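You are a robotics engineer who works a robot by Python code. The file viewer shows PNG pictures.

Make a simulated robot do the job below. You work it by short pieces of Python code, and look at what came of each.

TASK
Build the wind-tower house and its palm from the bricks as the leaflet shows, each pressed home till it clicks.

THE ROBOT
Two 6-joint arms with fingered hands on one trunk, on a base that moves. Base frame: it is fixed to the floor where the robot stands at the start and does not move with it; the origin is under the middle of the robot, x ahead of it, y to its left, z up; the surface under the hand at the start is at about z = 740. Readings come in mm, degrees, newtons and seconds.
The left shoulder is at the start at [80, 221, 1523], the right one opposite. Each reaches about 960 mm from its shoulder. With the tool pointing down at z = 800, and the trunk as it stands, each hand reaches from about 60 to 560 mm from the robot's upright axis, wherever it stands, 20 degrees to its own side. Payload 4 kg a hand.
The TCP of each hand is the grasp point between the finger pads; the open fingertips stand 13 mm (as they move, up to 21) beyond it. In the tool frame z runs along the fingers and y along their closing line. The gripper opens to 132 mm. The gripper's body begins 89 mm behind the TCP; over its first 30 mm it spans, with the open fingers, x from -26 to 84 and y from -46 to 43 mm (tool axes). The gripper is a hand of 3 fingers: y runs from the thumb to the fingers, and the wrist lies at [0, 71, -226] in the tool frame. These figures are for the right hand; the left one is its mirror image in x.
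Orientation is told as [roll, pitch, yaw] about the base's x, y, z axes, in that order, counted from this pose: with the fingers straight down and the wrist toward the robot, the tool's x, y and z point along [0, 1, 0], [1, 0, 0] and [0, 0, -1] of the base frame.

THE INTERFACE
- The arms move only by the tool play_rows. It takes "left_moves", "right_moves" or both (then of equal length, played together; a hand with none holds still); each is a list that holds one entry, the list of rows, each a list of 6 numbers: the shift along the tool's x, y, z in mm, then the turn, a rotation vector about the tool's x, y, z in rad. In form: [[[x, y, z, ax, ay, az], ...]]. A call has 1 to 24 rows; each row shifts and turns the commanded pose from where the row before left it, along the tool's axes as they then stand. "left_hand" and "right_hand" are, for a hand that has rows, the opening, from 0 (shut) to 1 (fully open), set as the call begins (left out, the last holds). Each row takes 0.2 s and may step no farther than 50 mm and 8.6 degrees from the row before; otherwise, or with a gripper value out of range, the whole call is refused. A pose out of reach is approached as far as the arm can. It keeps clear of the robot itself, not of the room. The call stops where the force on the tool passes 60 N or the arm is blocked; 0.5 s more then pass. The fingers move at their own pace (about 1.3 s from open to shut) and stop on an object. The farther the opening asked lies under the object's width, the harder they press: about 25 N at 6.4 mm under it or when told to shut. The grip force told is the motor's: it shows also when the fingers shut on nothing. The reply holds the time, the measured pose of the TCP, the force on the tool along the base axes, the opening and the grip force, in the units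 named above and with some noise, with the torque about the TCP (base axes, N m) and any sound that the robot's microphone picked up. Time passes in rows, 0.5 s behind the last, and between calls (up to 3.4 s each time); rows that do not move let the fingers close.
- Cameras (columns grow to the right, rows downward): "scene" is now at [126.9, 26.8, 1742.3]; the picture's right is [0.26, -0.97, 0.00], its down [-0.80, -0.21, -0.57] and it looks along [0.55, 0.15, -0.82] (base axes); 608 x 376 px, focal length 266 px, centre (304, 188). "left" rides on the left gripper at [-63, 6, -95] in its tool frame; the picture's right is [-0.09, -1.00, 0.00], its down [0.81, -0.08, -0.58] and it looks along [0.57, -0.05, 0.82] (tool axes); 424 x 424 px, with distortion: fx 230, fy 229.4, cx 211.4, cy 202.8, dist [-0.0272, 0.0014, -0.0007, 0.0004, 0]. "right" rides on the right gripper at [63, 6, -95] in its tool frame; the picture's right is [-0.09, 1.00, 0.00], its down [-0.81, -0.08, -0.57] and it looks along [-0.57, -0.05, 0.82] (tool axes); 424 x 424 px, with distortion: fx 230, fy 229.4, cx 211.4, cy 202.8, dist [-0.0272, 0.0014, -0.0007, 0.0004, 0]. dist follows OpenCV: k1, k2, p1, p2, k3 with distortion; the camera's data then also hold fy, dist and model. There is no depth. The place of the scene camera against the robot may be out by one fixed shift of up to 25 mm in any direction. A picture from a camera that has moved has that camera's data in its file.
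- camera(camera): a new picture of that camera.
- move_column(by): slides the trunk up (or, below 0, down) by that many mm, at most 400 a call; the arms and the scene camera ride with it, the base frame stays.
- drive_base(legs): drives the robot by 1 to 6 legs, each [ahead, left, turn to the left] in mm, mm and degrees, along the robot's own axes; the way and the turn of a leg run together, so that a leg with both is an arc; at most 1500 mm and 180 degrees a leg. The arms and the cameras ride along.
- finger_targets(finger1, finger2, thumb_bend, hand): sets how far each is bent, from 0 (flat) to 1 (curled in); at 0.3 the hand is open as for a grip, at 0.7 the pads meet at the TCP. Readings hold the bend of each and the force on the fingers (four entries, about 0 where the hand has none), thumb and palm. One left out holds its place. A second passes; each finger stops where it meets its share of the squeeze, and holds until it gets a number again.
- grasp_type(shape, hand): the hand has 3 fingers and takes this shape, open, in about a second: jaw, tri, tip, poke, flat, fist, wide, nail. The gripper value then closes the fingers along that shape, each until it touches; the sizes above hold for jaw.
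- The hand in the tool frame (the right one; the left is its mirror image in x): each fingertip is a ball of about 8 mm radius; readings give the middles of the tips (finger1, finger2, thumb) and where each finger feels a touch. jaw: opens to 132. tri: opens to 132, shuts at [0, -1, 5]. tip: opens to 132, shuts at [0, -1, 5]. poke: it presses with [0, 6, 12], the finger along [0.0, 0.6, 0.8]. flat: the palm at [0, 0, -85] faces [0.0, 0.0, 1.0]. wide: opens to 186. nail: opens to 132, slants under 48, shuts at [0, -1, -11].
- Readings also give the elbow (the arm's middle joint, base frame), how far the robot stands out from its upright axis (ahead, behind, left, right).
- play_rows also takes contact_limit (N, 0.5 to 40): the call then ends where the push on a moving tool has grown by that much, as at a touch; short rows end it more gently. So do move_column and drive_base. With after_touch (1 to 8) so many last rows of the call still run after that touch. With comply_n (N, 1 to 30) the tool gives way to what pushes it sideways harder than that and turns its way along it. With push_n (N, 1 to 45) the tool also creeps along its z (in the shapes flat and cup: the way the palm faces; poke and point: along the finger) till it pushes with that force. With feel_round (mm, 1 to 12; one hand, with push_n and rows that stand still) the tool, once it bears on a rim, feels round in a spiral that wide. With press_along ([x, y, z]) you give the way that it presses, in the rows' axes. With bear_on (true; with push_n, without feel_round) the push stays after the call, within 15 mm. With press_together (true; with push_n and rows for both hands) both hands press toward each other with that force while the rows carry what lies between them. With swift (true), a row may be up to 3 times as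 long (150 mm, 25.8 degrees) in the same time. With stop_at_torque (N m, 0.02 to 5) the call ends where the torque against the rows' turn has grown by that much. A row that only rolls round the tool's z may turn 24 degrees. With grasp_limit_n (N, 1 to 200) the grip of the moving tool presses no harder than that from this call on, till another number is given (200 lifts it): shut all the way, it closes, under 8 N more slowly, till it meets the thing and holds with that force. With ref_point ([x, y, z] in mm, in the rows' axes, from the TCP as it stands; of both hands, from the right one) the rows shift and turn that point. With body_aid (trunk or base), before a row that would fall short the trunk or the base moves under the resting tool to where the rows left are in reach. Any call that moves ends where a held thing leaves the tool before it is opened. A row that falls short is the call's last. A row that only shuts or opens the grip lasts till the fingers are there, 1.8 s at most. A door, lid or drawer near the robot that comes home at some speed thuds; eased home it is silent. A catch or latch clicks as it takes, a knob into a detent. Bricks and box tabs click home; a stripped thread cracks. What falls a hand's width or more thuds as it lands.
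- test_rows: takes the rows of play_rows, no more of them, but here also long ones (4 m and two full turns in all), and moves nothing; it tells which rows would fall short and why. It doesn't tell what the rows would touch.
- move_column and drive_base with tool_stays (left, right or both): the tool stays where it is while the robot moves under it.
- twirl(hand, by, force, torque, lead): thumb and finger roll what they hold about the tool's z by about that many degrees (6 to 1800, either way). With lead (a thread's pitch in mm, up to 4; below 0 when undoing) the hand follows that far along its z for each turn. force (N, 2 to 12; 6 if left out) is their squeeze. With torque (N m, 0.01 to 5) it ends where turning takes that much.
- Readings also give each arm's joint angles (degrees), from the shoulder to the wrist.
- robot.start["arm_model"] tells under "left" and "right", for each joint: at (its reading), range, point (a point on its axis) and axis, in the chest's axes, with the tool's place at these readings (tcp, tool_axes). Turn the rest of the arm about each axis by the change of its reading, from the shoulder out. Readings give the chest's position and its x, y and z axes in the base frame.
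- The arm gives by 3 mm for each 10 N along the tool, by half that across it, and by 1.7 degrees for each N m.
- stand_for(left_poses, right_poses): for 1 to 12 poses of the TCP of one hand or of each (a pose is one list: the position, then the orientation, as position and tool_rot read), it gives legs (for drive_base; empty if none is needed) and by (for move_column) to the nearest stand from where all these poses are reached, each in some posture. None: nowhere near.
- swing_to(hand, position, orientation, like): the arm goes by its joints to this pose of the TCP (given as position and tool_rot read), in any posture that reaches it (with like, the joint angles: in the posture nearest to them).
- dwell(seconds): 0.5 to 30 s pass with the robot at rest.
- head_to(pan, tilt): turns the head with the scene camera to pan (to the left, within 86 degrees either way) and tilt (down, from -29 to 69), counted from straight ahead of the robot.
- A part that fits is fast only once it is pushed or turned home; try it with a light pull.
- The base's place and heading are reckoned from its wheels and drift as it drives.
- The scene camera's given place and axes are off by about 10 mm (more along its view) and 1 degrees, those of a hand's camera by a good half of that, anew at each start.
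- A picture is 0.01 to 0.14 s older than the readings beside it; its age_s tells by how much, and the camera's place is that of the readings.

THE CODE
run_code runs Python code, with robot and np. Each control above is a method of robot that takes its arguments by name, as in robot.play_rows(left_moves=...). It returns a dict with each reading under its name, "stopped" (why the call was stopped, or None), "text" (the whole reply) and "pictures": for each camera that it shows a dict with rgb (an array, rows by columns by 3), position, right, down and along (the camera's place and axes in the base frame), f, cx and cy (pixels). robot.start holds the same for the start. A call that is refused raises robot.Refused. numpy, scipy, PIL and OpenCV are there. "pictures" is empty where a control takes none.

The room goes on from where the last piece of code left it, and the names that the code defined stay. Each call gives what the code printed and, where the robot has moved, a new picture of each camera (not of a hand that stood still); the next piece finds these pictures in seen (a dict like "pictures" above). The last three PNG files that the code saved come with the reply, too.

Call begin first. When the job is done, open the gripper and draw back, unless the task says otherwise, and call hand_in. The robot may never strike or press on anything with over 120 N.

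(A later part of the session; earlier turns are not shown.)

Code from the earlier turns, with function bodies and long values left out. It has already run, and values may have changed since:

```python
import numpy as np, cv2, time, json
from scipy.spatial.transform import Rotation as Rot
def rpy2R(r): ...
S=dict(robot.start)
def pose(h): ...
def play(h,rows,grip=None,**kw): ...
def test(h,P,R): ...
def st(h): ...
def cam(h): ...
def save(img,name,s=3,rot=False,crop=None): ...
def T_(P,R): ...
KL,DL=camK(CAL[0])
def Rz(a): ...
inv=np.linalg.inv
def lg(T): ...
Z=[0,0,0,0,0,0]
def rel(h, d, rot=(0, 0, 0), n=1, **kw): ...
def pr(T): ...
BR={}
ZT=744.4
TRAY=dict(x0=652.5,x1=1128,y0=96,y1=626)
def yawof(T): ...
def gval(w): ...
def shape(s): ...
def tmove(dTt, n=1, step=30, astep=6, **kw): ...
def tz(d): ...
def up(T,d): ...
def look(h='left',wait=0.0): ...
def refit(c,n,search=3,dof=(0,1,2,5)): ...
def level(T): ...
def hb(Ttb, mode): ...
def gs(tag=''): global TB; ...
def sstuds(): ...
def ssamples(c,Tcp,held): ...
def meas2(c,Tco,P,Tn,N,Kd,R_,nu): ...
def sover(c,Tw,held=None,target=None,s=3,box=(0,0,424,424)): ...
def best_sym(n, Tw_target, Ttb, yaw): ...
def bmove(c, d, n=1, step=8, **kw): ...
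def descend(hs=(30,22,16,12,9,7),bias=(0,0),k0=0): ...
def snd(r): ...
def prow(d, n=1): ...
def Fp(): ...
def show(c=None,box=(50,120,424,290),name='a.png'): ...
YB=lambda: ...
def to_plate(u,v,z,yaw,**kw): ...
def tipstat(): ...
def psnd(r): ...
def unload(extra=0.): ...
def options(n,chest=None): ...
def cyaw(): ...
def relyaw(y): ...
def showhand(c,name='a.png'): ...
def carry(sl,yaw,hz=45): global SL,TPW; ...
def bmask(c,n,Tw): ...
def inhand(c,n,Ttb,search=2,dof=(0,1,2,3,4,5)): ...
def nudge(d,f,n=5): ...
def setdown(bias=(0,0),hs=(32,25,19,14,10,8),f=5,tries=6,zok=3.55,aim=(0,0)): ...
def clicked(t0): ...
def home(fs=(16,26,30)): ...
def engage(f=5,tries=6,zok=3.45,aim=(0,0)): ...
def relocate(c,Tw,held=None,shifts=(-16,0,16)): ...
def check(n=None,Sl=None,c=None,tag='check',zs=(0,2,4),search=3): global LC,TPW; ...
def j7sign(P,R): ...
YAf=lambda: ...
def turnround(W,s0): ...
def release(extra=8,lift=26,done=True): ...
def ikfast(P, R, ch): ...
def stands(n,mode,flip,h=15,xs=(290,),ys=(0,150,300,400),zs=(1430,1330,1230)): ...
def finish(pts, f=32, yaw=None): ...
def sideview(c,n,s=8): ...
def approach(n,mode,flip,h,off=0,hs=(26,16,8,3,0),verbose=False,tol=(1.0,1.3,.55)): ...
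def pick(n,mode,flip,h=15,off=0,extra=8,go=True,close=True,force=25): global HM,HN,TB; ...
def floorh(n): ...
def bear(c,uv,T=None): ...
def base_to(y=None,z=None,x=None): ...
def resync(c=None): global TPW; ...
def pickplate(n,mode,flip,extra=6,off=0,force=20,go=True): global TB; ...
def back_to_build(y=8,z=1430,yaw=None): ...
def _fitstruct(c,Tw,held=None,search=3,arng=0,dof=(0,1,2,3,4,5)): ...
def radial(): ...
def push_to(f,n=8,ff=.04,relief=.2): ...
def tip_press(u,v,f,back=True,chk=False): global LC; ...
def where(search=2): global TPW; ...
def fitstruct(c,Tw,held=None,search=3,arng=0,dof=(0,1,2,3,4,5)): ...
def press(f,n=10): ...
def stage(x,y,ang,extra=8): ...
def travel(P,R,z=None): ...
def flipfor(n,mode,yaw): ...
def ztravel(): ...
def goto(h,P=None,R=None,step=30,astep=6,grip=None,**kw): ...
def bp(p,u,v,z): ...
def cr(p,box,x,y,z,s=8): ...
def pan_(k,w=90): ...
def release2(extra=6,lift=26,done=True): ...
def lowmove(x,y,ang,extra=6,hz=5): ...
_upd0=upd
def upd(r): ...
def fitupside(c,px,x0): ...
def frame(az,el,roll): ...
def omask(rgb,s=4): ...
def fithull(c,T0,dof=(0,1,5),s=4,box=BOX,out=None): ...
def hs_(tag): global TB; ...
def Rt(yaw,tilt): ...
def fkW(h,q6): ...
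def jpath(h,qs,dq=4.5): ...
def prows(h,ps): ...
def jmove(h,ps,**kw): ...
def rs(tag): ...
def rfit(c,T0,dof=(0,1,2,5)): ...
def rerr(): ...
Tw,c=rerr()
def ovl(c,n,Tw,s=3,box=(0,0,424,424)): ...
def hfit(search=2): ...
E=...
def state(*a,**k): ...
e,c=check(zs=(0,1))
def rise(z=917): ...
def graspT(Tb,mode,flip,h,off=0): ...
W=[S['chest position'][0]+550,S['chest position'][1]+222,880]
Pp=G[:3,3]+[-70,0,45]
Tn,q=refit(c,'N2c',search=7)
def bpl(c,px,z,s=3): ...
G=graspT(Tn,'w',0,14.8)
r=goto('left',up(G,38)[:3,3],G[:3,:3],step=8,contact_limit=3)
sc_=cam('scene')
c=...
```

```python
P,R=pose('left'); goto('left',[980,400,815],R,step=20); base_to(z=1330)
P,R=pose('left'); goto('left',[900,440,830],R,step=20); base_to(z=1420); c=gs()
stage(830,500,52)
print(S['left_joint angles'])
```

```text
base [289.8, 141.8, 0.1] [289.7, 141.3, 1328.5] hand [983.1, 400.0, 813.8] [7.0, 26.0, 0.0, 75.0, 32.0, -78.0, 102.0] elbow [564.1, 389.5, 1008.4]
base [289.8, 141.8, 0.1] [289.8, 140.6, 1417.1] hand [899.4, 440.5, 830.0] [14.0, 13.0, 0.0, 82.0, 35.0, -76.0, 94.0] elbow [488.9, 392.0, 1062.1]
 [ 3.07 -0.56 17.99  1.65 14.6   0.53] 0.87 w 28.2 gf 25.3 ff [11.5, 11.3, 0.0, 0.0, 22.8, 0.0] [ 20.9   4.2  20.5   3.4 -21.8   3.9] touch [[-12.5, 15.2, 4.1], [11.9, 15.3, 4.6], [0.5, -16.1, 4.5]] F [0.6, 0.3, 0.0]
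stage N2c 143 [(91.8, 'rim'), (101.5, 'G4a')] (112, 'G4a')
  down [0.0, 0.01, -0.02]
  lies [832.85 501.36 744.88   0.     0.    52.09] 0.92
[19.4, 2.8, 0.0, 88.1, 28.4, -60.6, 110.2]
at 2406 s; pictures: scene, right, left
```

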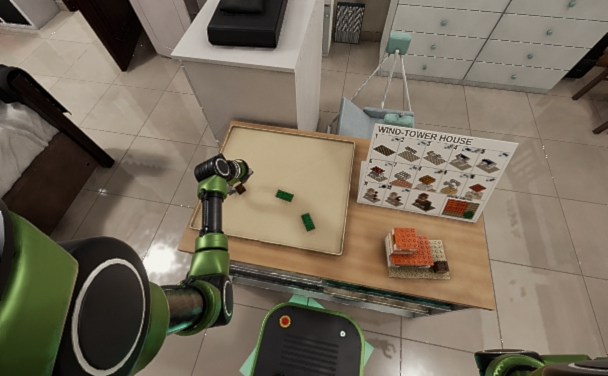

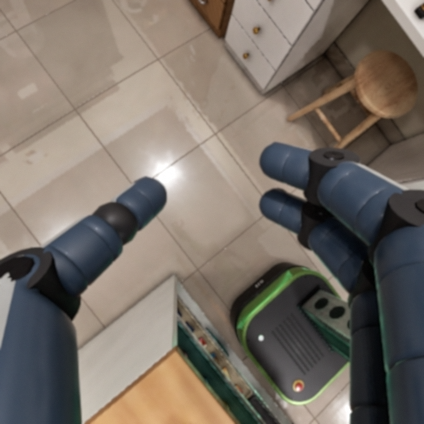

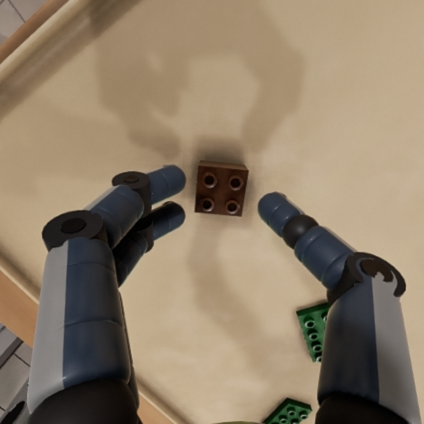

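```python
P,R=pose('left'); goto('left',[P[0],P[1],860],R,step=20); goto('left',[840,400,880],[0,0,125]); base_to(z=1455); base_to(y=10,x=288); resync()
W=[S['chest position'][0]+550,S['chest position'][1]+222,880]
goto('left',W,[0,0,120]); turnround(W,1); base_to(z=1430)
ROLL=0; G=graspT(BR['G4a'],'w',0,13); print(yawof(G)); G=graspT(BR['G4b'],'w',1,13); print(yawof(G))
for n in ('G4a','G4b'):
    for md in 'ew':
        for fl in (0,1): stands(n,md,fl,xs=(288,),ys=(10,),zs=(1460,1430,1400))
shape('nail'); 
for g in (.45,.36,.32,.28,.24,.2):
    play('left',[Z]*4,grip=g,grasp_limit_n=10); print(g,S['left_grip_width'],S['left_fingertips'])
play('left',[Z]*4,grip=.32); c=look(); save(c['rgb'],'a.png',3)
```

```text
base [289.8, 141.8, 0.1] [290.3, 139.8, 1455.7] hand [839.9, 402.6, 876.6] [13.0, 9.0, 0.0, 89.0, 37.0, -83.0, 113.0] elbow [462.8, 383.2, 1092.9]
base [287.6, 9.2, 0.2] [288.1, 6.0, 1455.1] hand [839.0, 266.7, 877.7] [13.0, 9.0, 0.0, 89.0, 37.0, -83.0, 113.0] elbow [461.6, 251.7, 1092.4]
resync 1 [-0.1 -0.7] [0. 0.]
base [287.6, 9.4, 0.2] [287.9, 6.8, 1431.3] hand [837.9, 230.3, 878.3] [-8.0, 9.0, 0.0, 94.0, -36.0, -86.0, -115.0] elbow [461.6, 215.9, 1071.6]
169.29085261550586
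-58.38229312611473
G4a e 0 79 (60.8, 'G4b') [(8, 288, 10, 1460, 54), (3, 288, 10, 1430, 58), (-1, 288, 10, 1400, 62)]
G4a e 1 -101 (52.2, 'G4b') [(33, 288, 10, 1460, -92), (29, 288, 10, 1430, -96), (25, 288, 10, 1400, -100)]
G4a w 0 169 (70.2, 'G4b') [(23, 288, 10, 1460, 141), (22, 288, 10, 1430, 144), (20, 288, 10, 1400, 146)]
G4a w 1 -11 (82.4, 'G4b') [(-12, 288, 10, 1430, -20)]
G4b e 0 32 (48.6, 'G4a') []
G4b e 1 -148 (44.1, 'rim') [(35, 288, 10, 1460, -128), (33, 288, 10, 1430, -131), (31, 288, 10, 1400, -134)]
G4b w 0 122 (59.5, 'rim') [(35, 288, 10, 1460, 101), (31, 288, 10, 1430, 105), (27, 288, 10, 1400, 108)]
G4b w 1 -58 (71.6, 'rim') [(-3, 288, 10, 1460, -50), (-7, 288, 10, 1430, -53)]
0.45 60.2 [[-12.5, 36.8, -2.3], [12.3, 36.2, -2.5], [-0.3, -36.1, -3.7]]
0.36 47.6 [[-11.9, 32.0, -10.6], [12.2, 30.3, -11.0], [-0.4, -32.5, -12.0]]
0.32 42.0 [[-11.8, 29.0, -9.6], [12.3, 28.6, -10.3], [0.2, -30.1, -12.0]]
0.28 37.0 [[-12.5, 26.4, -11.2], [12.0, 27.4, -10.1], [0.2, -26.6, -11.4]]
0.24 31.0 [[-12.3, 23.8, -10.9], [11.8, 23.8, -10.7], [-0.2, -24.6, -11.9]]
0.2 26.1 [[-11.5, 21.3, -10.4], [11.7, 21.3, -10.7], [0.3, -21.4, -11.5]]
at 2438 s; pictures: scene, right, left, a.png
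```

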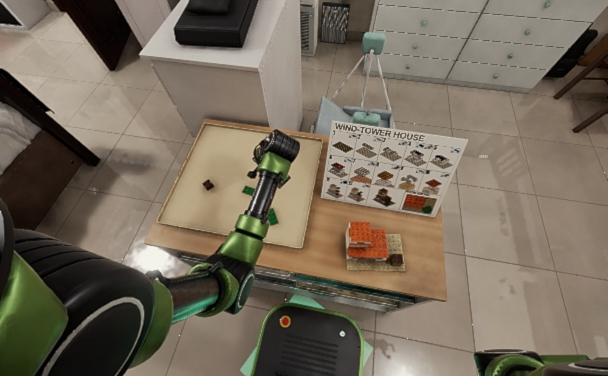

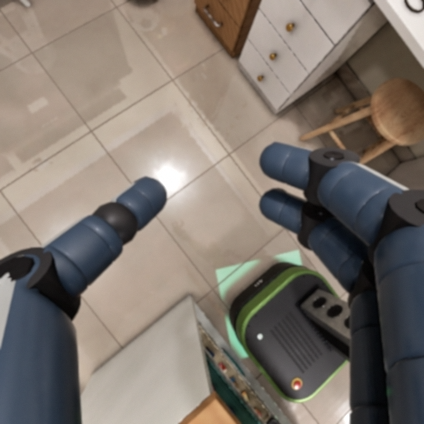

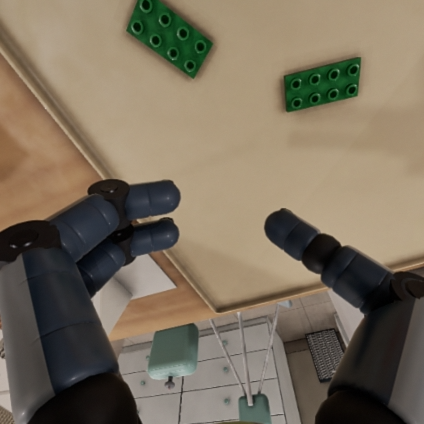

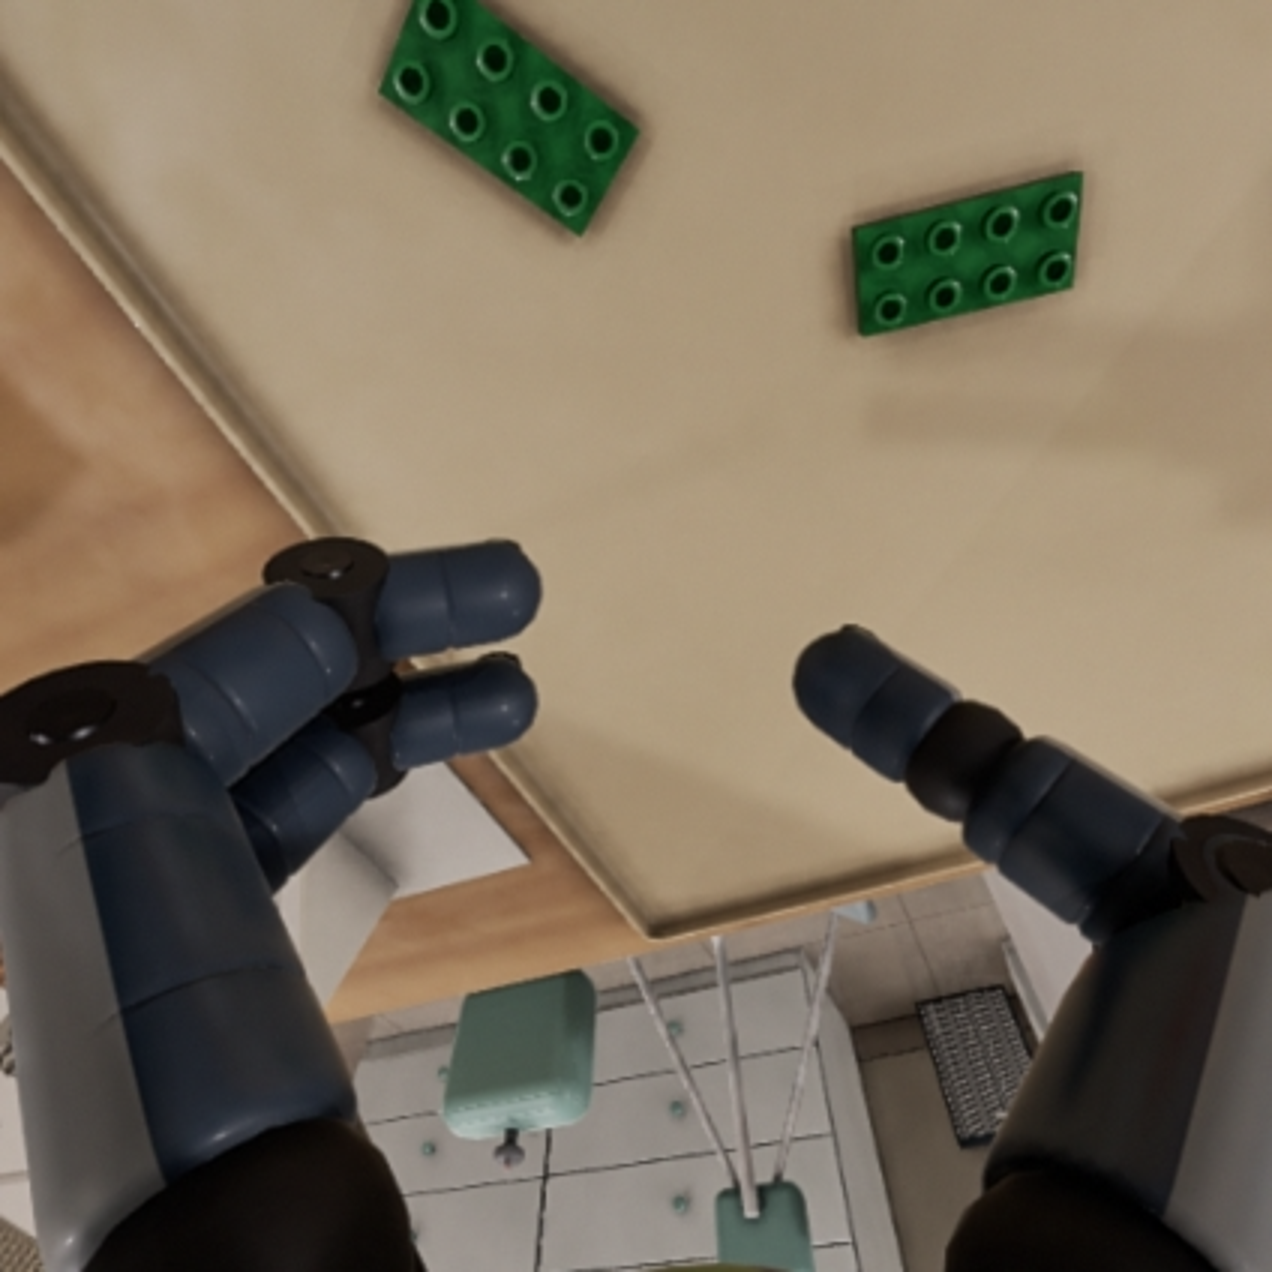

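```python
n='G4a'; ROLL=.5; HN=n; HM='e'
play('left',[Z]*4,grip=70/132); print(S['left_fingertips'])
G=graspT(BR[n],'e',1,13); travel(up(G,45)[:3,3],G[:3,:3]); print(approach(n,'e',1,13))
def fl_(tag):
    print(tag,'w',S['left_grip_width'],'ff',S['left_finger forces'],np.array(S['left_fingertips'])[:,1:].ravel(),S.get('left_touch'),S['left_wrist_force'],floorh(n))
play('left',[Z]*12,push_n=2); fl_('70')
for w in (64,60):
    play('left',[Z]*3,grip=w/132,grasp_limit_n=3); play('left',[Z]*14,push_n=2); fl_(w)
c=look(); save(c['rgb'],'a.png',5,crop=(110,130,340,290))
```

```text
[[-11.6, 42.9, 3.6], [11.4, 43.5, 3.8], [0.1, -44.8, 2.2]]
  at grasp [ 0.1   0.41  0.87  0.1  -0.02 -0.24] 0.86
  at grasp [-0.1   0.04  0.21  0.04  0.01  0.25] 0.85
True
70 w 69.9 ff [0.1, 0.1, 0.0, 0.0, 1.8, 0.0] [ 42.9   3.6  43.5   3.8 -44.8   2.2] [None, None, [-0.1, -47.6, 12.3]] [0.4, -1.8, 1.5] (array([ 0.04,  0.26, 13.69,  0.31,  0.01,  0.08]), 0.84)
64 w 69.9 ff [0.0, 0.3, 0.0, 0.0, 2.0, 0.0] [ 39.8   3.6  39.6   3.8 -41.3   3.4] [None, None, [-0.2, -45.5, 13.6]] [0.2, 0.9, 1.5] (array([ 0.42,  0.47, 13.73,  0.31,  0.09,  0.24]), 0.85)
60 w 69.9 ff [0.0, 0.2, 0.0, 0.0, 2.1, 0.0] [ 39.8   3.6  39.6   3.8 -41.3   3.4] [None, None, [0.0, -45.1, 12.2]] [-0.3, 0.0, 2.9] (array([ 0.43,  0.47, 13.76,  0.31,  0.09,  0.26]), 0.85)
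at 2463 s; pictures: scene, left, a.png
```

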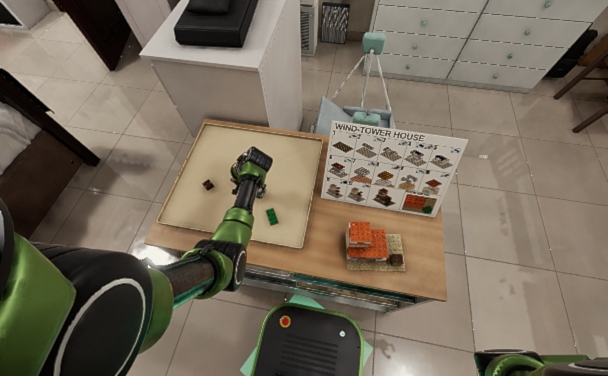

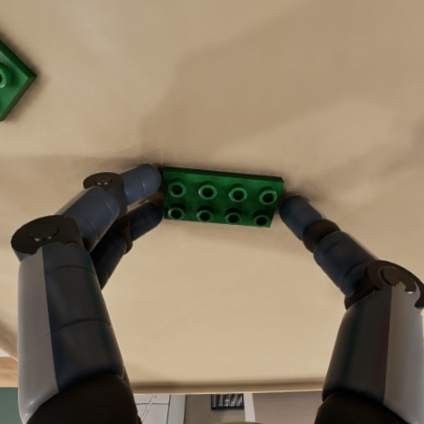

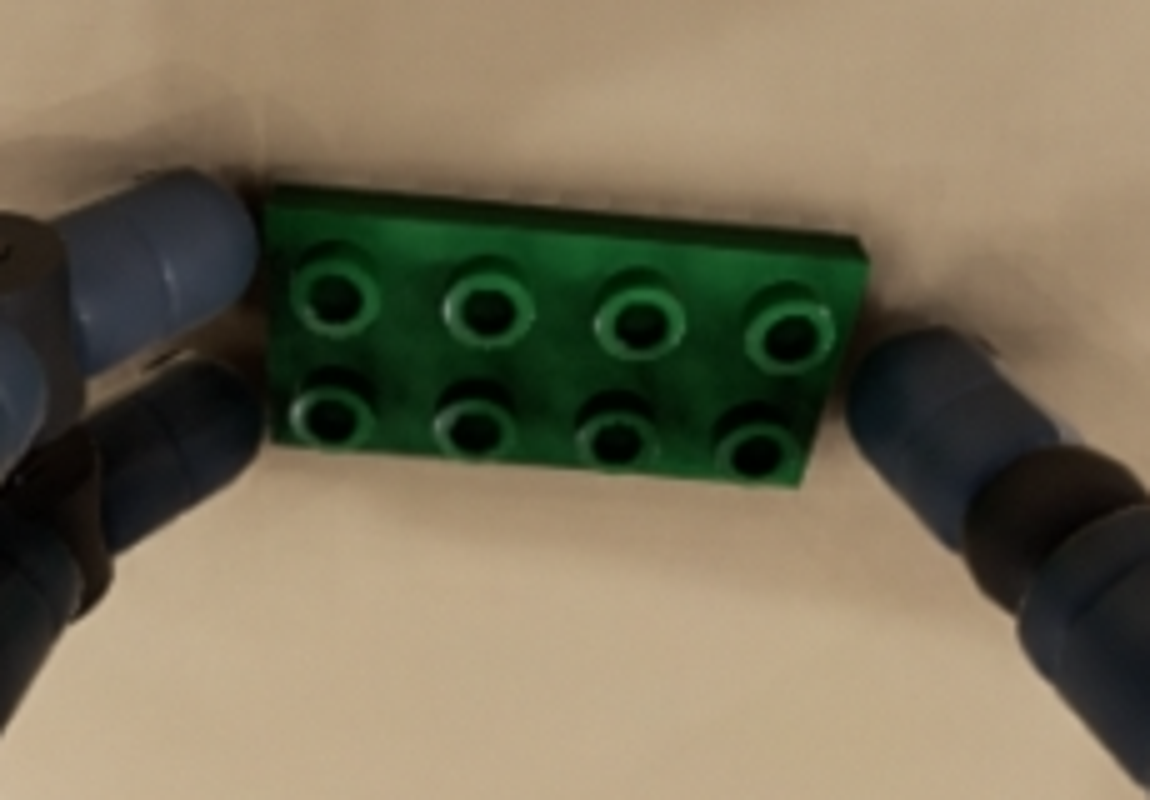

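```python
tmove(tz(-6),n=2); play('left',[Z]*4,grip=61/132,grasp_limit_n=10); fl_('air')
c=look(wait=.5); Tw,q=refit(c,n,search=2); BR[n]=Tw; E=inv(c['toolm'])@graspT(Tw,'e',1,13); e=lg(E); print(e.round(2))
tmove(T_([e[0]*.7,e[1]*.7-.0,4],np.eye(3)),n=2,contact_limit=2)
play('left',[Z]*20,push_n=2); fl_('floor')
TB=inv(look()['toolm'])@BR[n]
play('left',[Z]*12,grip=36/132,grasp_limit_n=6,push_n=3); c=gs('shut'); showhand(c)
```

```text
Traceback (most recent call last):
  File "code209", line 1, in <module>
    tmove(tz(-6),n=2); play('left',[Z]*4,grip=61/132,grasp_limit_n=10); fl_('air')
    ~~~~~^^^^^^^^^^^^
  File "code37", line 50, in tmove
    return play('left',mkrows(np.zeros(3),np.eye(3),dTt[:3,3],dTt[:3,:3],step,astep,n),**kw)
  File "code4", line 18, in play
    return upd(robot.play_rows(**a,**kw))
  File "code164", line 5, in upd
    if r.get('stopped') and 'left the tool' in r['stopped']: raise RuntimeError(r['stopped'])
                                                             ^^^^^^^^^^^^^^^^^^^^^^^^^^^^^^^^
RuntimeError: stopped in row 2 (left hand): the held thing left the tool; the commanded pose is now the measured one
at 2464 s; pictures: scene
```

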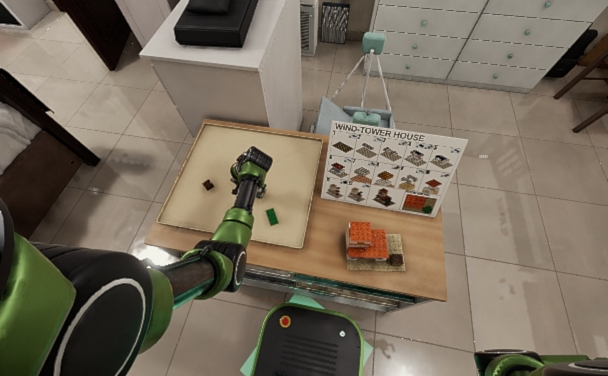

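```python
st('left'); tmove(tz(-3),n=2); play('left',[Z]*4,grip=61/132,grasp_limit_n=10); fl_('air')
c=look(wait=.5); Tw,q=refit(c,n,search=2); BR[n]=Tw; E=inv(c['toolm'])@graspT(Tw,'e',1,13); e=lg(E); print(e.round(2),q['inl'])
tmove(T_([e[0]*.7,e[1]*.7-.0,4],np.eye(3)),n=2,contact_limit=2)
play('left',[Z]*20,push_n=2); fl_('floor')
TB=inv(look()['toolm'])@BR[n]
play('left',[Z]*12,grip=36/132,grasp_limit_n=6,push_n=3); c=gs('shut'); showhand(c)
```

```text
left P [837.0, 329.6, 758.7] rot [-0.2, -0.4, -100.8] F [0.6, -0.2, -0.9] w 70.0 gf 3.2 q [4, 14, 0, 67, -40, -74, -96] stop stopped in row 2 (left hand): the held thing left the tool; the commanded pose is now the measured one
air w 61.2 ff [0.0, 0.1, 0.0, 0.1, 0.0, 0.0] [ 37.8  -2.9  38.2  -1.5 -40.   -2.9] [None, None, [-0.1, -44.8, 12.8]] [-0.1, 0.2, -0.8] (array([ 0.55,  0.38, 17.7 ,  0.42,  0.16,  0.21]), 0.84)
[ 0.48  0.47  0.28 -0.08  0.16  0.22] 0.84
floor w 60.8 ff [0.1, 0.2, 0.1, 0.1, 2.0, 0.0] [ 37.8  -2.9  38.2  -1.5 -40.2  -3.1] [None, None, [0.1, -41.0, 7.7]] [0.9, -0.5, 0.7] (array([ 0.87, -0.17,  8.1 ,  0.31,  0.04, -0.09]), 0.82)
shut [ 0.53 -1.85  7.37  0.39  0.73 -0.05] 0.87 w 52.8 gf 5.6 ff [2.3, 1.5, 0.1, 0.0, 5.1, 0.1] [ 32.5  -7.8  33.   -6.9 -33.1  -8.6] touch [[-12.5, 30.0, 0.6], [9.7, 28.7, -0.3], [1.2, -32.3, -0.2]] F [0.0, -0.1, 2.1]
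at 2476 s; pictures: scene, left, a.png
```

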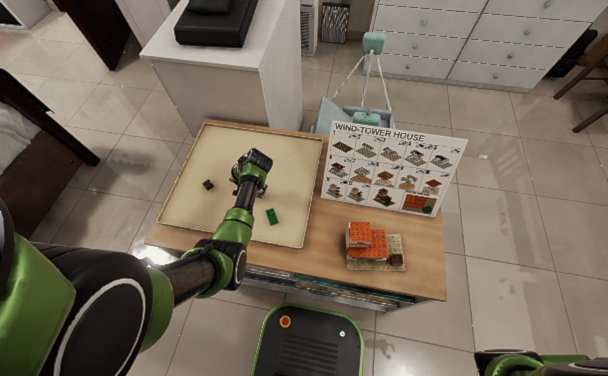

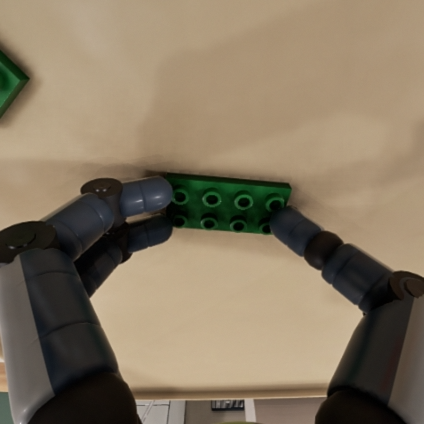

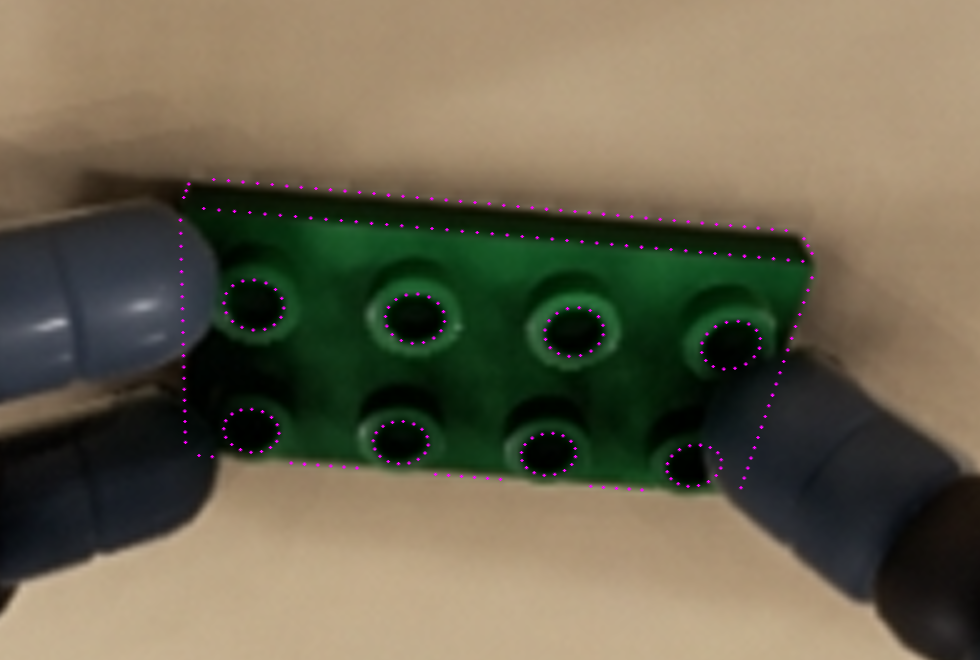

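```python
play('left',[Z]*5,grip=57/132,grasp_limit_n=10); fl_('57')
play('left',[Z]*20,push_n=3); fl_('floor')
TB=inv(look()['toolm'])@BR[n]
c=look(wait=.5); BR[n],q=refit(c,n,search=2); TB=inv(c['toolm'])@BR[n]; print(hb(TB,''))
play('left',[[0,0,.5,0,0,0]]*3+[Z]*9,grip=36/132,grasp_limit_n=7); c=gs('shut'); showhand(c)
```

```text
57 w 56.6 ff [0.0, 0.1, 0.0, 0.0, 7.3, 0.1] [ 34.9  -5.4  34.5  -5.1 -34.9  -6.5] [None, None, [0.2, -33.7, 1.7]] [-1.2, -1.2, 7.5] (array([ 0.39, -1.43,  7.24,  0.26, -0.02,  0.  ]), 0.85)
floor w 57.0 ff [0.2, 0.9, 0.0, 0.0, 1.4, 0.0] [ 34.9  -5.4  34.5  -5.3 -35.8  -5.7] [None, [11.0, 30.0, 0.9], [-0.4, -32.2, 0.7]] [0.1, 0.3, 2.4] (array([ 0.95, -1.17,  8.25,  0.41, -0.01, -0.18]), 0.84)
[ 0.91 -0.91  8.39  0.39  0.06 -0.24]
shut [ 0.36 -1.4   7.42  0.59  0.89  0.41] 0.87 w 52.9 gf 5.1 ff [2.7, 1.3, 0.0, 0.0, 2.8, 0.0] [ 31.6  -8.3  32.5  -7.2 -32.6  -9.5] touch [[-9.8, 28.3, -1.0], [13.4, 30.5, 0.9], [-1.0, -30.8, -1.2]] F [-1.2, -1.0, 3.7]
at 2486 s; pictures: scene, a.png
```

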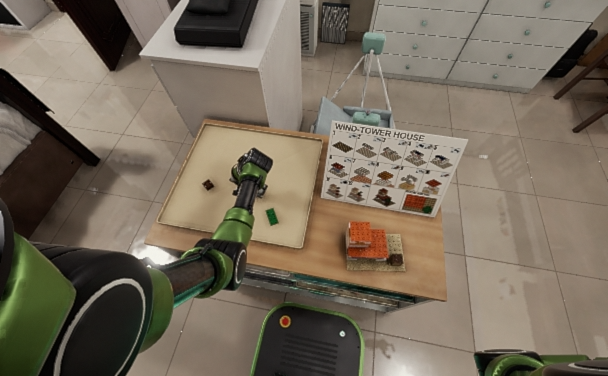

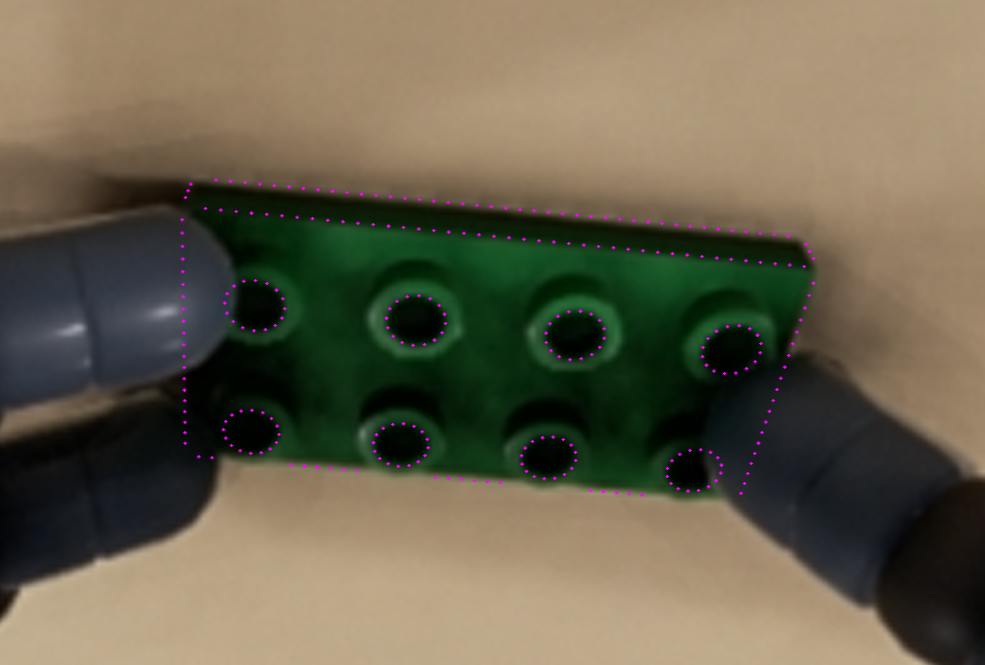

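```python
c=look(); Tt=T_([815,400,0],np.eye(3)); B=level(c['toolm']@TB); Tn=T_([812,400,B[2,3]],Rz(18)); 
Tn=best_sym(n,Tn,TB,-160); G=Tn@inv(TB); print(round(yawof(G)),test('left',G[:3,3],G[:3,:3])[:30])
Gw=graspT(T_([812,400,ZT],Rz(18)),'w',1,0); print(yawof(Gw),ikfast(Gw[:3,3],Gw[:3,:3],S['chest position']),ikfast(Gw[:3,3]+[0,0,150],Gw[:3,:3],S['chest position']))
_upd1=upd; upd=_upd0
try:
    r=tmove(inv(c['toolm'])@up(G,.6),n=20); print(r['stopped']); c=gs('turned'); BR[n]=level(c['toolm']@TB); BR[n][2,3]=ZT
    tmove(tz(-1.5)); play('left',[[0,0,-2,0,0,0]]*4,grip=68/132,grasp_limit_n=10); rel('left',[0,0,30],n=4)
finally: upd=_upd1
c=look(wait=.5); BR[n],q=refit(c,n,search=6); print(pr(BR[n]),q)
```

```text
-162 left hand would fall short: ro
-72.00000000000001 (32, [13, 19, 58, -40, -83, -78]) (12, [13, 16, 87, -41, -103, -95])
  >> 2490.5 left hand out of reach, approached as far as the arm can: row 19 (row 19: joint 6 at its end (1 is at the shoulder); short by 4.0 mm and 3.0 degrees)
None
turned [ 0.88 -1.46  7.29  1.05  1.89 -0.54] 0.76 w 52.0 gf 7.4 ff [1.9, 2.6, 0.1, 0.0, 4.6, 0.0] [ 30.9  -8.6  32.5  -7.2 -32.6  -9.5] touch [[-9.0, 27.0, -1.7], [10.0, 29.9, 0.3], [2.2, -31.7, 0.4]] F [-0.5, 0.8, 2.7]
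[814.23 392.51 744.22  -0.     0.    24.11] {'n': 409, 'N': 413, 'mad': 0.2, 'inl': 0.92, 'nu': [-0.18, 0.0, -0.16]}
at 2494 s; pictures: scene, left
```

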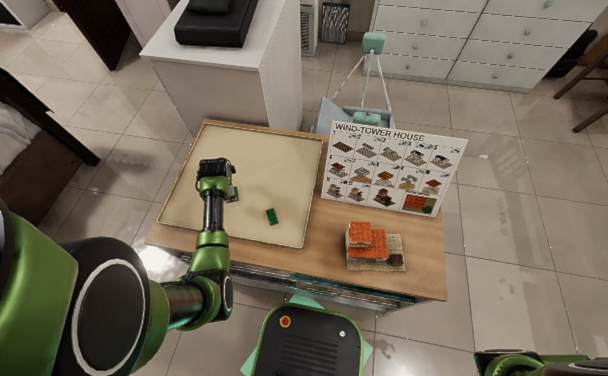

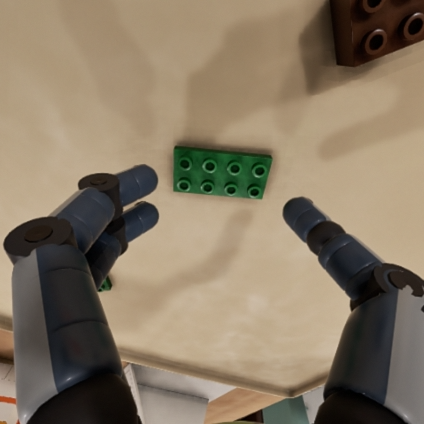

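```python
HM='w'; ROLL=.5
play('left',[Z]*4,grip=42/132,grasp_limit_n=10)
G=graspT(BR[n],'w',1,0); print(test('left',up(G,40)[:3,3],G[:3,:3])[:30]); goto('left',up(G,40)[:3,3],G[:3,:3])
print(approach(n,'w',1,0))
play('left',[Z]*16,push_n=3); fl_('floor')
TB=inv(look()['toolm'])@BR[n]
play('left',[Z]*12,grip=0,grasp_limit_n=5,push_n=3); c=gs('shut'); showhand(c)
```

```text
every row is in reach
left fin
  at grasp [-1.47  0.47  0.86  0.06  0.01  0.07] 0.86
  at grasp [-0.35  0.83 -0.06  0.1   0.01  0.09] 0.83
True
floor w 41.7 ff [0.0, 0.0, 0.1, 0.1, 3.9, 0.1] [ 29.6 -11.7  28.8 -10.7 -29.9 -12.4] [None, None, [0.4, -29.9, -1.4]] [0.3, 0.3, 4.3] (array([-0.4 ,  1.14,  0.01,  0.31,  0.  ,  0.16]), 0.83)
shut [-0.13 -0.89  1.1   0.46  0.55 -0.47] 0.86 w 25.0 gf 4.7 ff [1.8, 2.7, 0.1, 0.1, 3.2, 0.1] [ 19.1 -11.2  19.8 -10.9 -20.9 -13. ] touch [[-12.9, 14.9, -6.1], [9.6, 14.5, -5.2], [0.1, -16.1, -7.3]] F [0.4, -0.7, 3.1]
at 2517 s; pictures: scene, left, a.png
```

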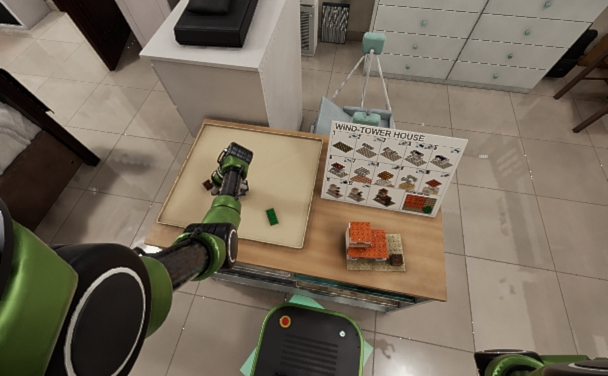

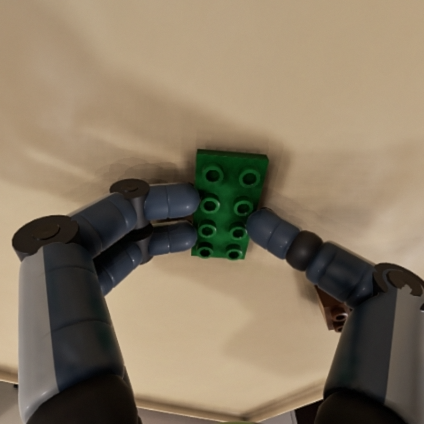

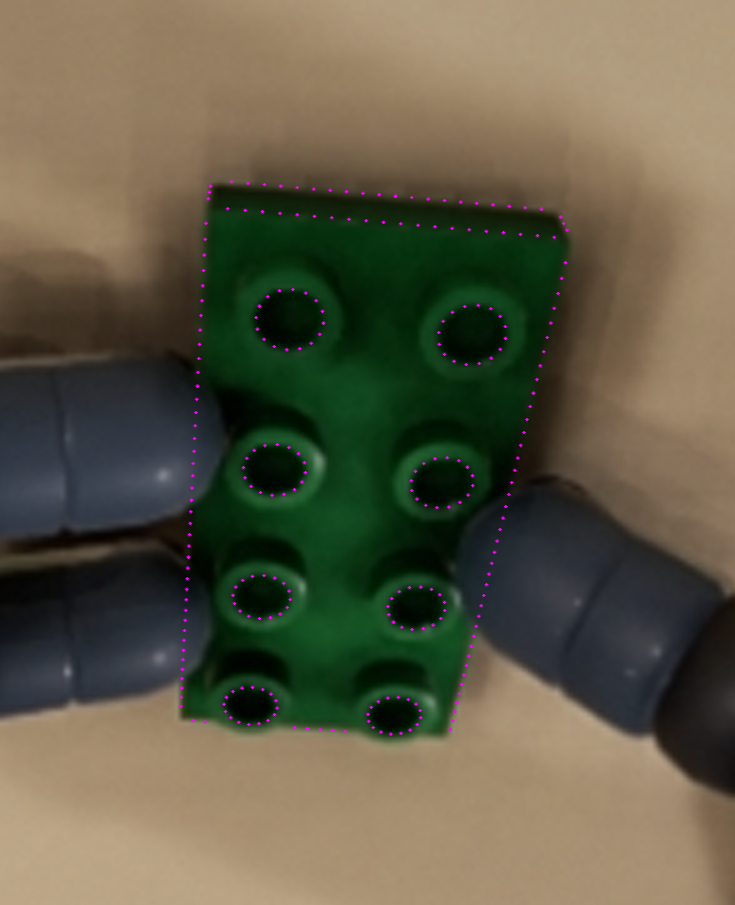

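```python
upd=_upd0
try:
    play('left',[Z]*8,grip=0,grasp_limit_n=10,push_n=2); gs('10N')
    tmove(tz(-7),n=3); gs('lift')
    upd(robot.dwell(seconds=3)); gs('wait')
    r=play('left',[[0,0,-15,0,0,0],[0,0,15,0,0,0]]*5+[[20,0,0,0,0,0],[-20,0,0,0,0,0]]*3+[Z]*2); print(r['stopped']); gs('shaken')
    r=play('left',[[0,15,-10,0,0,0],[0,-15,10,0,0,0]]*8+[Z]*2); print(r['stopped']); gs('shaken')
    upd(robot.dwell(seconds=15)); c=gs('wait'); showhand(c)
finally: upd=_upd1
```

```text
10N [-0.12 -0.84  1.27  0.38  0.58 -0.36] 0.87 w 24.5 gf 4.6 ff [1.1, 2.2, 0.0, 0.1, 3.0, 0.1] [ 19.1 -11.2  19.8 -10.9 -20.5 -13. ] touch [[-14.8, 15.1, -5.1], [9.7, 14.6, -5.8], [-0.5, -15.7, -5.9]] F [1.3, -1.5, 1.6]
lift [-0.49 -1.8   2.56 -2.36  0.15 -0.36] 0.83 w 21.8 gf 9.0 ff [3.1, 4.4, 0.1, 0.0, 8.7, 0.0] [ 19.6 -11.   19.5 -10.7 -19.  -13. ] touch [[-14.0, 12.8, -3.2], [9.4, 14.1, -3.1], [5.2, -17.9, -2.6]] F [-0.2, -0.4, 0.2]
wait [-0.48 -1.77  2.72 -2.51 -0.11 -0.37] 0.82 w 21.5 gf 9.9 ff [3.6, 4.4, 0.0, 0.1, 9.2, 0.1] [ 19.6 -11.   19.5 -10.7 -18.5 -11.2] touch [[-13.8, 14.1, -3.7], [9.1, 13.8, -3.1], [5.1, -18.5, -2.1]] F [-0.1, 0.4, -0.9]
stopped in row 15 (left hand): the held thing left the tool; the commanded pose is now the measured one
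shaken [-0.33 -1.88  9.25  1.16  0.69 -6.31] 0.82 w 5.4 gf 0.1 ff [0.0, 0.0, 0.1, 0.0, 3.4, 0.0] [  9.5 -10.8  10.3 -11.1 -10.4 -14.1] touch [None, None, [4.6, -8.1, -2.8]] F [-1.0, 0.2, 4.4]
None
shaken [-0.38 -1.37  6.82  0.84  1.22 -5.89] 0.82 w 0.0 gf 9.6 ff [0.0, 0.0, 0.0, 0.1, 0.1, 0.1] [  2.9 -12.3   2.3 -11.7  -4.2 -12.9] touch [None, None, [4.6, -8.1, -2.8]] F [0.4, -0.6, 2.6]
wait [-0.07 -1.44  7.16  0.71  1.3  -5.07] 0.81 w 0.0 gf 9.9 ff [0.1, 0.1, 0.1, 0.1, 0.0, 0.0] [  2.9 -12.3   2.3 -11.7  -4.2 -12.9] touch [None, None, [4.6, -8.1, -2.8]] F [0.3, -0.9, 3.0]
at 2547 s; pictures: scene, left, a.png
```

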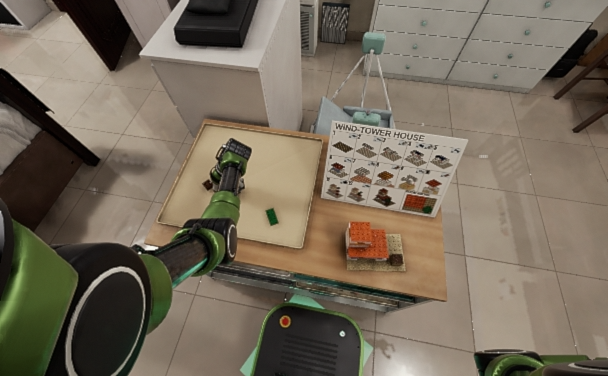

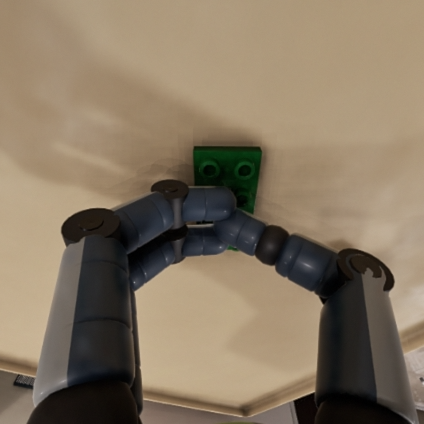

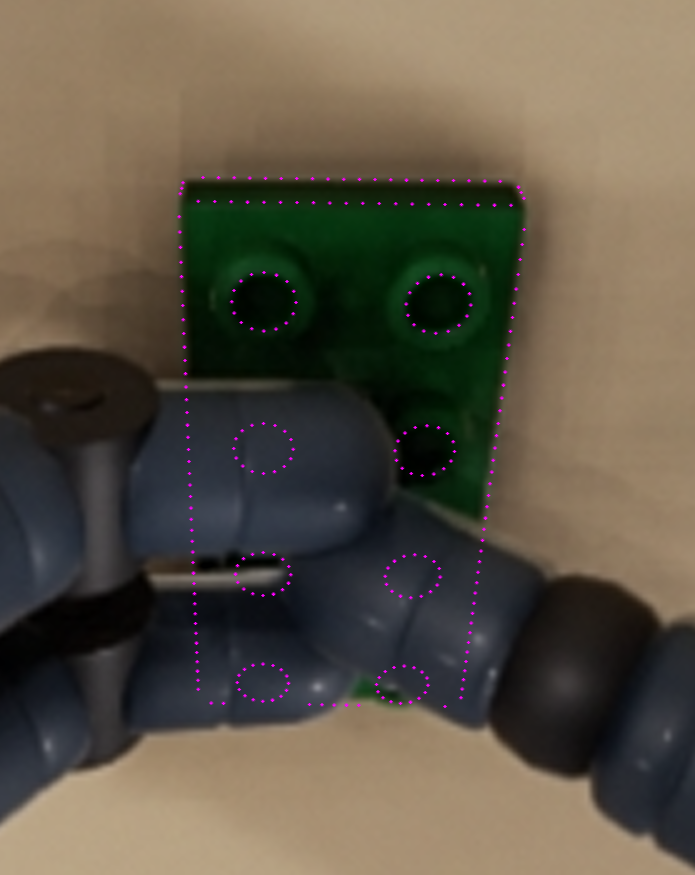

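```python
upd=_upd0
try: tmove(tz(-40),step=10)
finally: upd=_upd1
shape('jaw'); play('left',[Z]*4,grip=gval(70),grasp_limit_n=20)
c=look(wait=.5); Tn,q=refit(c,'G4a',search=7); print(pr(Tn),q); BR['G4a']=Tn
ROLL=1.5; G=graspT(BR['G4a'],'e',1,13); print(yawof(G),ikfast(G[:3,3],G[:3,:3],S['chest position']))
G2=graspT(up(BR['N2c'],22),'e',1,13); print(yawof(G2),ikfast(G2[:3,3],G2[:3,:3],S['chest position']))
goto('left',up(G2,45)[:3,3],G2[:3,:3]); c=look(wait=.5); Tn,q=refit(c,'N2c',search=5); print(pr(Tn),q)
goto('left',up(G2,12)[:3,3],G2[:3,:3],step=10,contact_limit=3); BR['N2c']=Tn; c=look(wait=.5); Tn,q=refit(c,'N2c',search=3); print(pr(Tn),q); BR['N2c']=Tn; ovl(c,'N2c',Tn).save('a.png')
```

```text
[807.07 392.31 743.87  -0.     0.    29.52] {'n': 271, 'N': 351, 'mad': 0.16, 'inl': 0.68, 'nu': [-0.18, 0.02, -0.12]}
-150.47675646973093 (6, [19, 5, 78, -9, -46, -166])
-127.91162292024244 (25, [27, 17, 67, -20, -50, -147])
[831.75 501.82 744.6    0.     0.    51.77] {'n': 246, 'N': 248, 'mad': 0.13, 'inl': 0.96, 'nu': [-0.16, -0.0, -0.04]}
[831.76 500.97 743.44   0.     0.    52.1 ] {'n': 230, 'N': 242, 'mad': 0.14, 'inl': 0.91, 'nu': [-0.16, 0.03, -0.09]}
at 2560 s; pictures: scene, left, a.png
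```

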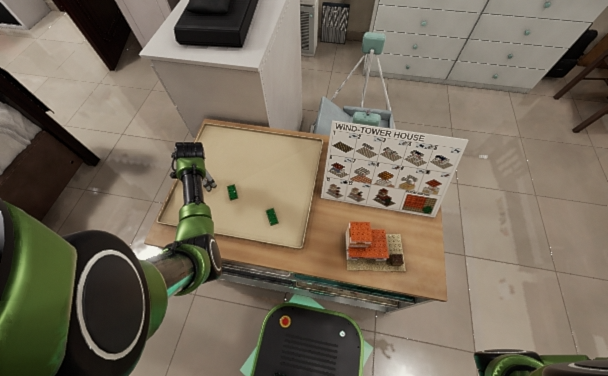

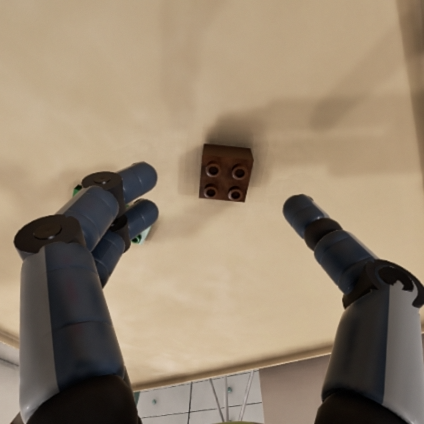

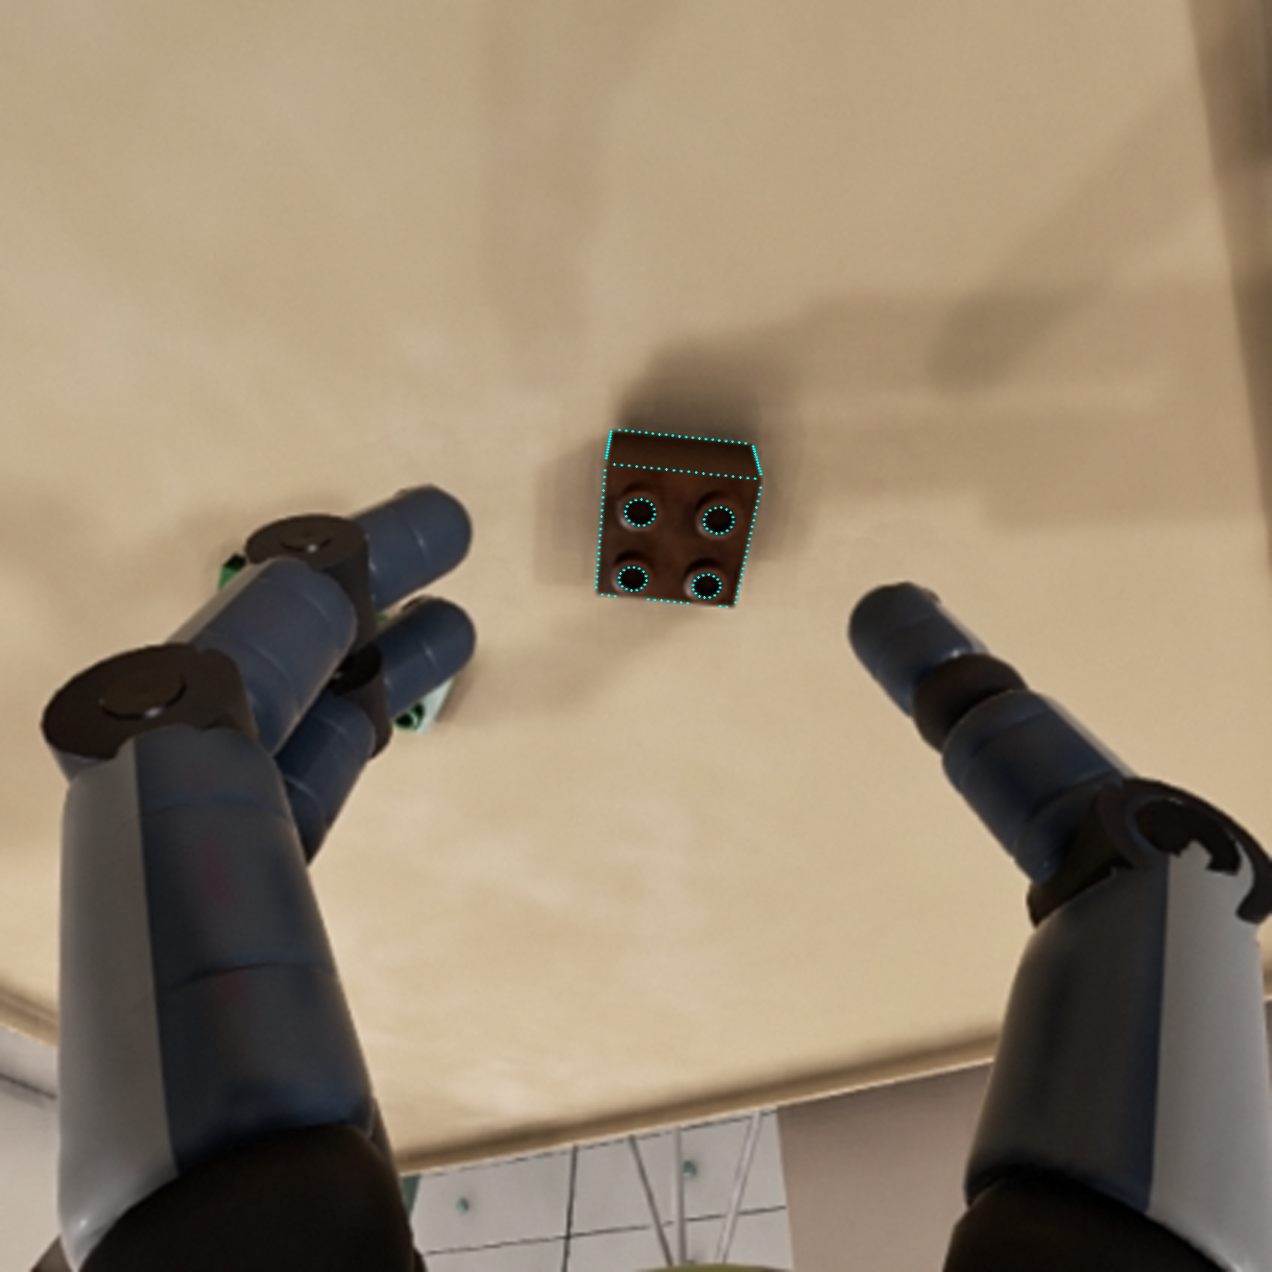

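```python
def raiseplate(n,way=()):
    global TB,ROLL
    ROLL=1.5; fl=flipfor(n,'e',-140)
    pick(n,'e',fl,h=13,extra=6,close=False)
    play('left',[Z]*12,push_n=1.5); TB=inv(look()['toolm'])@BR[n]
    play('left',[Z]*10,grip=gval(32),grasp_limit_n=8,push_n=1.5); gs('  shut')
    tmove(tz(-4),n=2); play('left',[Z]*6,grip=gval(28),grasp_limit_n=20); c=gs('  firm')
    N=level(BR['N2c']); N[2,3]=ZT; Tt=best_sym(n,N,TB,-128); side=Tt[:3,1]*np.sign(Tt[0,1])*46
    def mv(T,k,**kw):
        r=tmove(inv(look()['toolm'])@T@inv(TB),n=k,**kw)
        if r['stopped']: raise RuntimeError(r['stopped'])
    Ts=Tt.copy(); Ts[:3,3]+=side
    for T in list(way)+[Ts]: mv(up(T,5),12)
    gs('  beside')
    mv(up(Ts,30),4); mv(up(Tt,29),6); c=gs('  over')
    mv(up(Tt,26),2); play('left',[Z]*10,push_n=1.5); c=gs('  down'); B=c['toolm']@TB; print('  on brick',lg(inv(Tt)@B).round(2)); BR[n]=B
    return c
c=raiseplate('G4a'); showhand(c)
```

```text
G4a [807.17 392.36 761.27] -150 [(54.8, 'N2c'), (95.2, 'G4b')]
Traceback (most recent call last):
  File "code216", line 4, in raiseplate
    pick(n,'e',fl,h=13,extra=6,close=False)
    ~~~~^^^^^^^^^^^^^^^^^^^^^^^^^^^^^^^^^^^
  File "code88", line 26, in pick
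    if not approach(n,mode,flip,h,off): raise RuntimeError('approach stopped')
           ~~~~~~~~^^^^^^^^^^^^^^^^^^^
  File "code88", line 9, in approach
    c,G,q=err(3 if k else 6)
          ~~~^^^^^^^^^^^^^^^
  File "code88", line 6, in err
    if q['inl']<.6: raise RuntimeError('brick fit poor %s'%q)
                    ^^^^^^^^^^^^^^^^^^^^^^^^^^^^^^^^^^^^^^^^^
RuntimeError: brick fit poor {'n': 274, 'N': 405, 'mad': 0.27, 'inl': 0.58, 'nu': [-0.27, -0.01, -0.16]}
at 2568 s; pictures: scene, left
```

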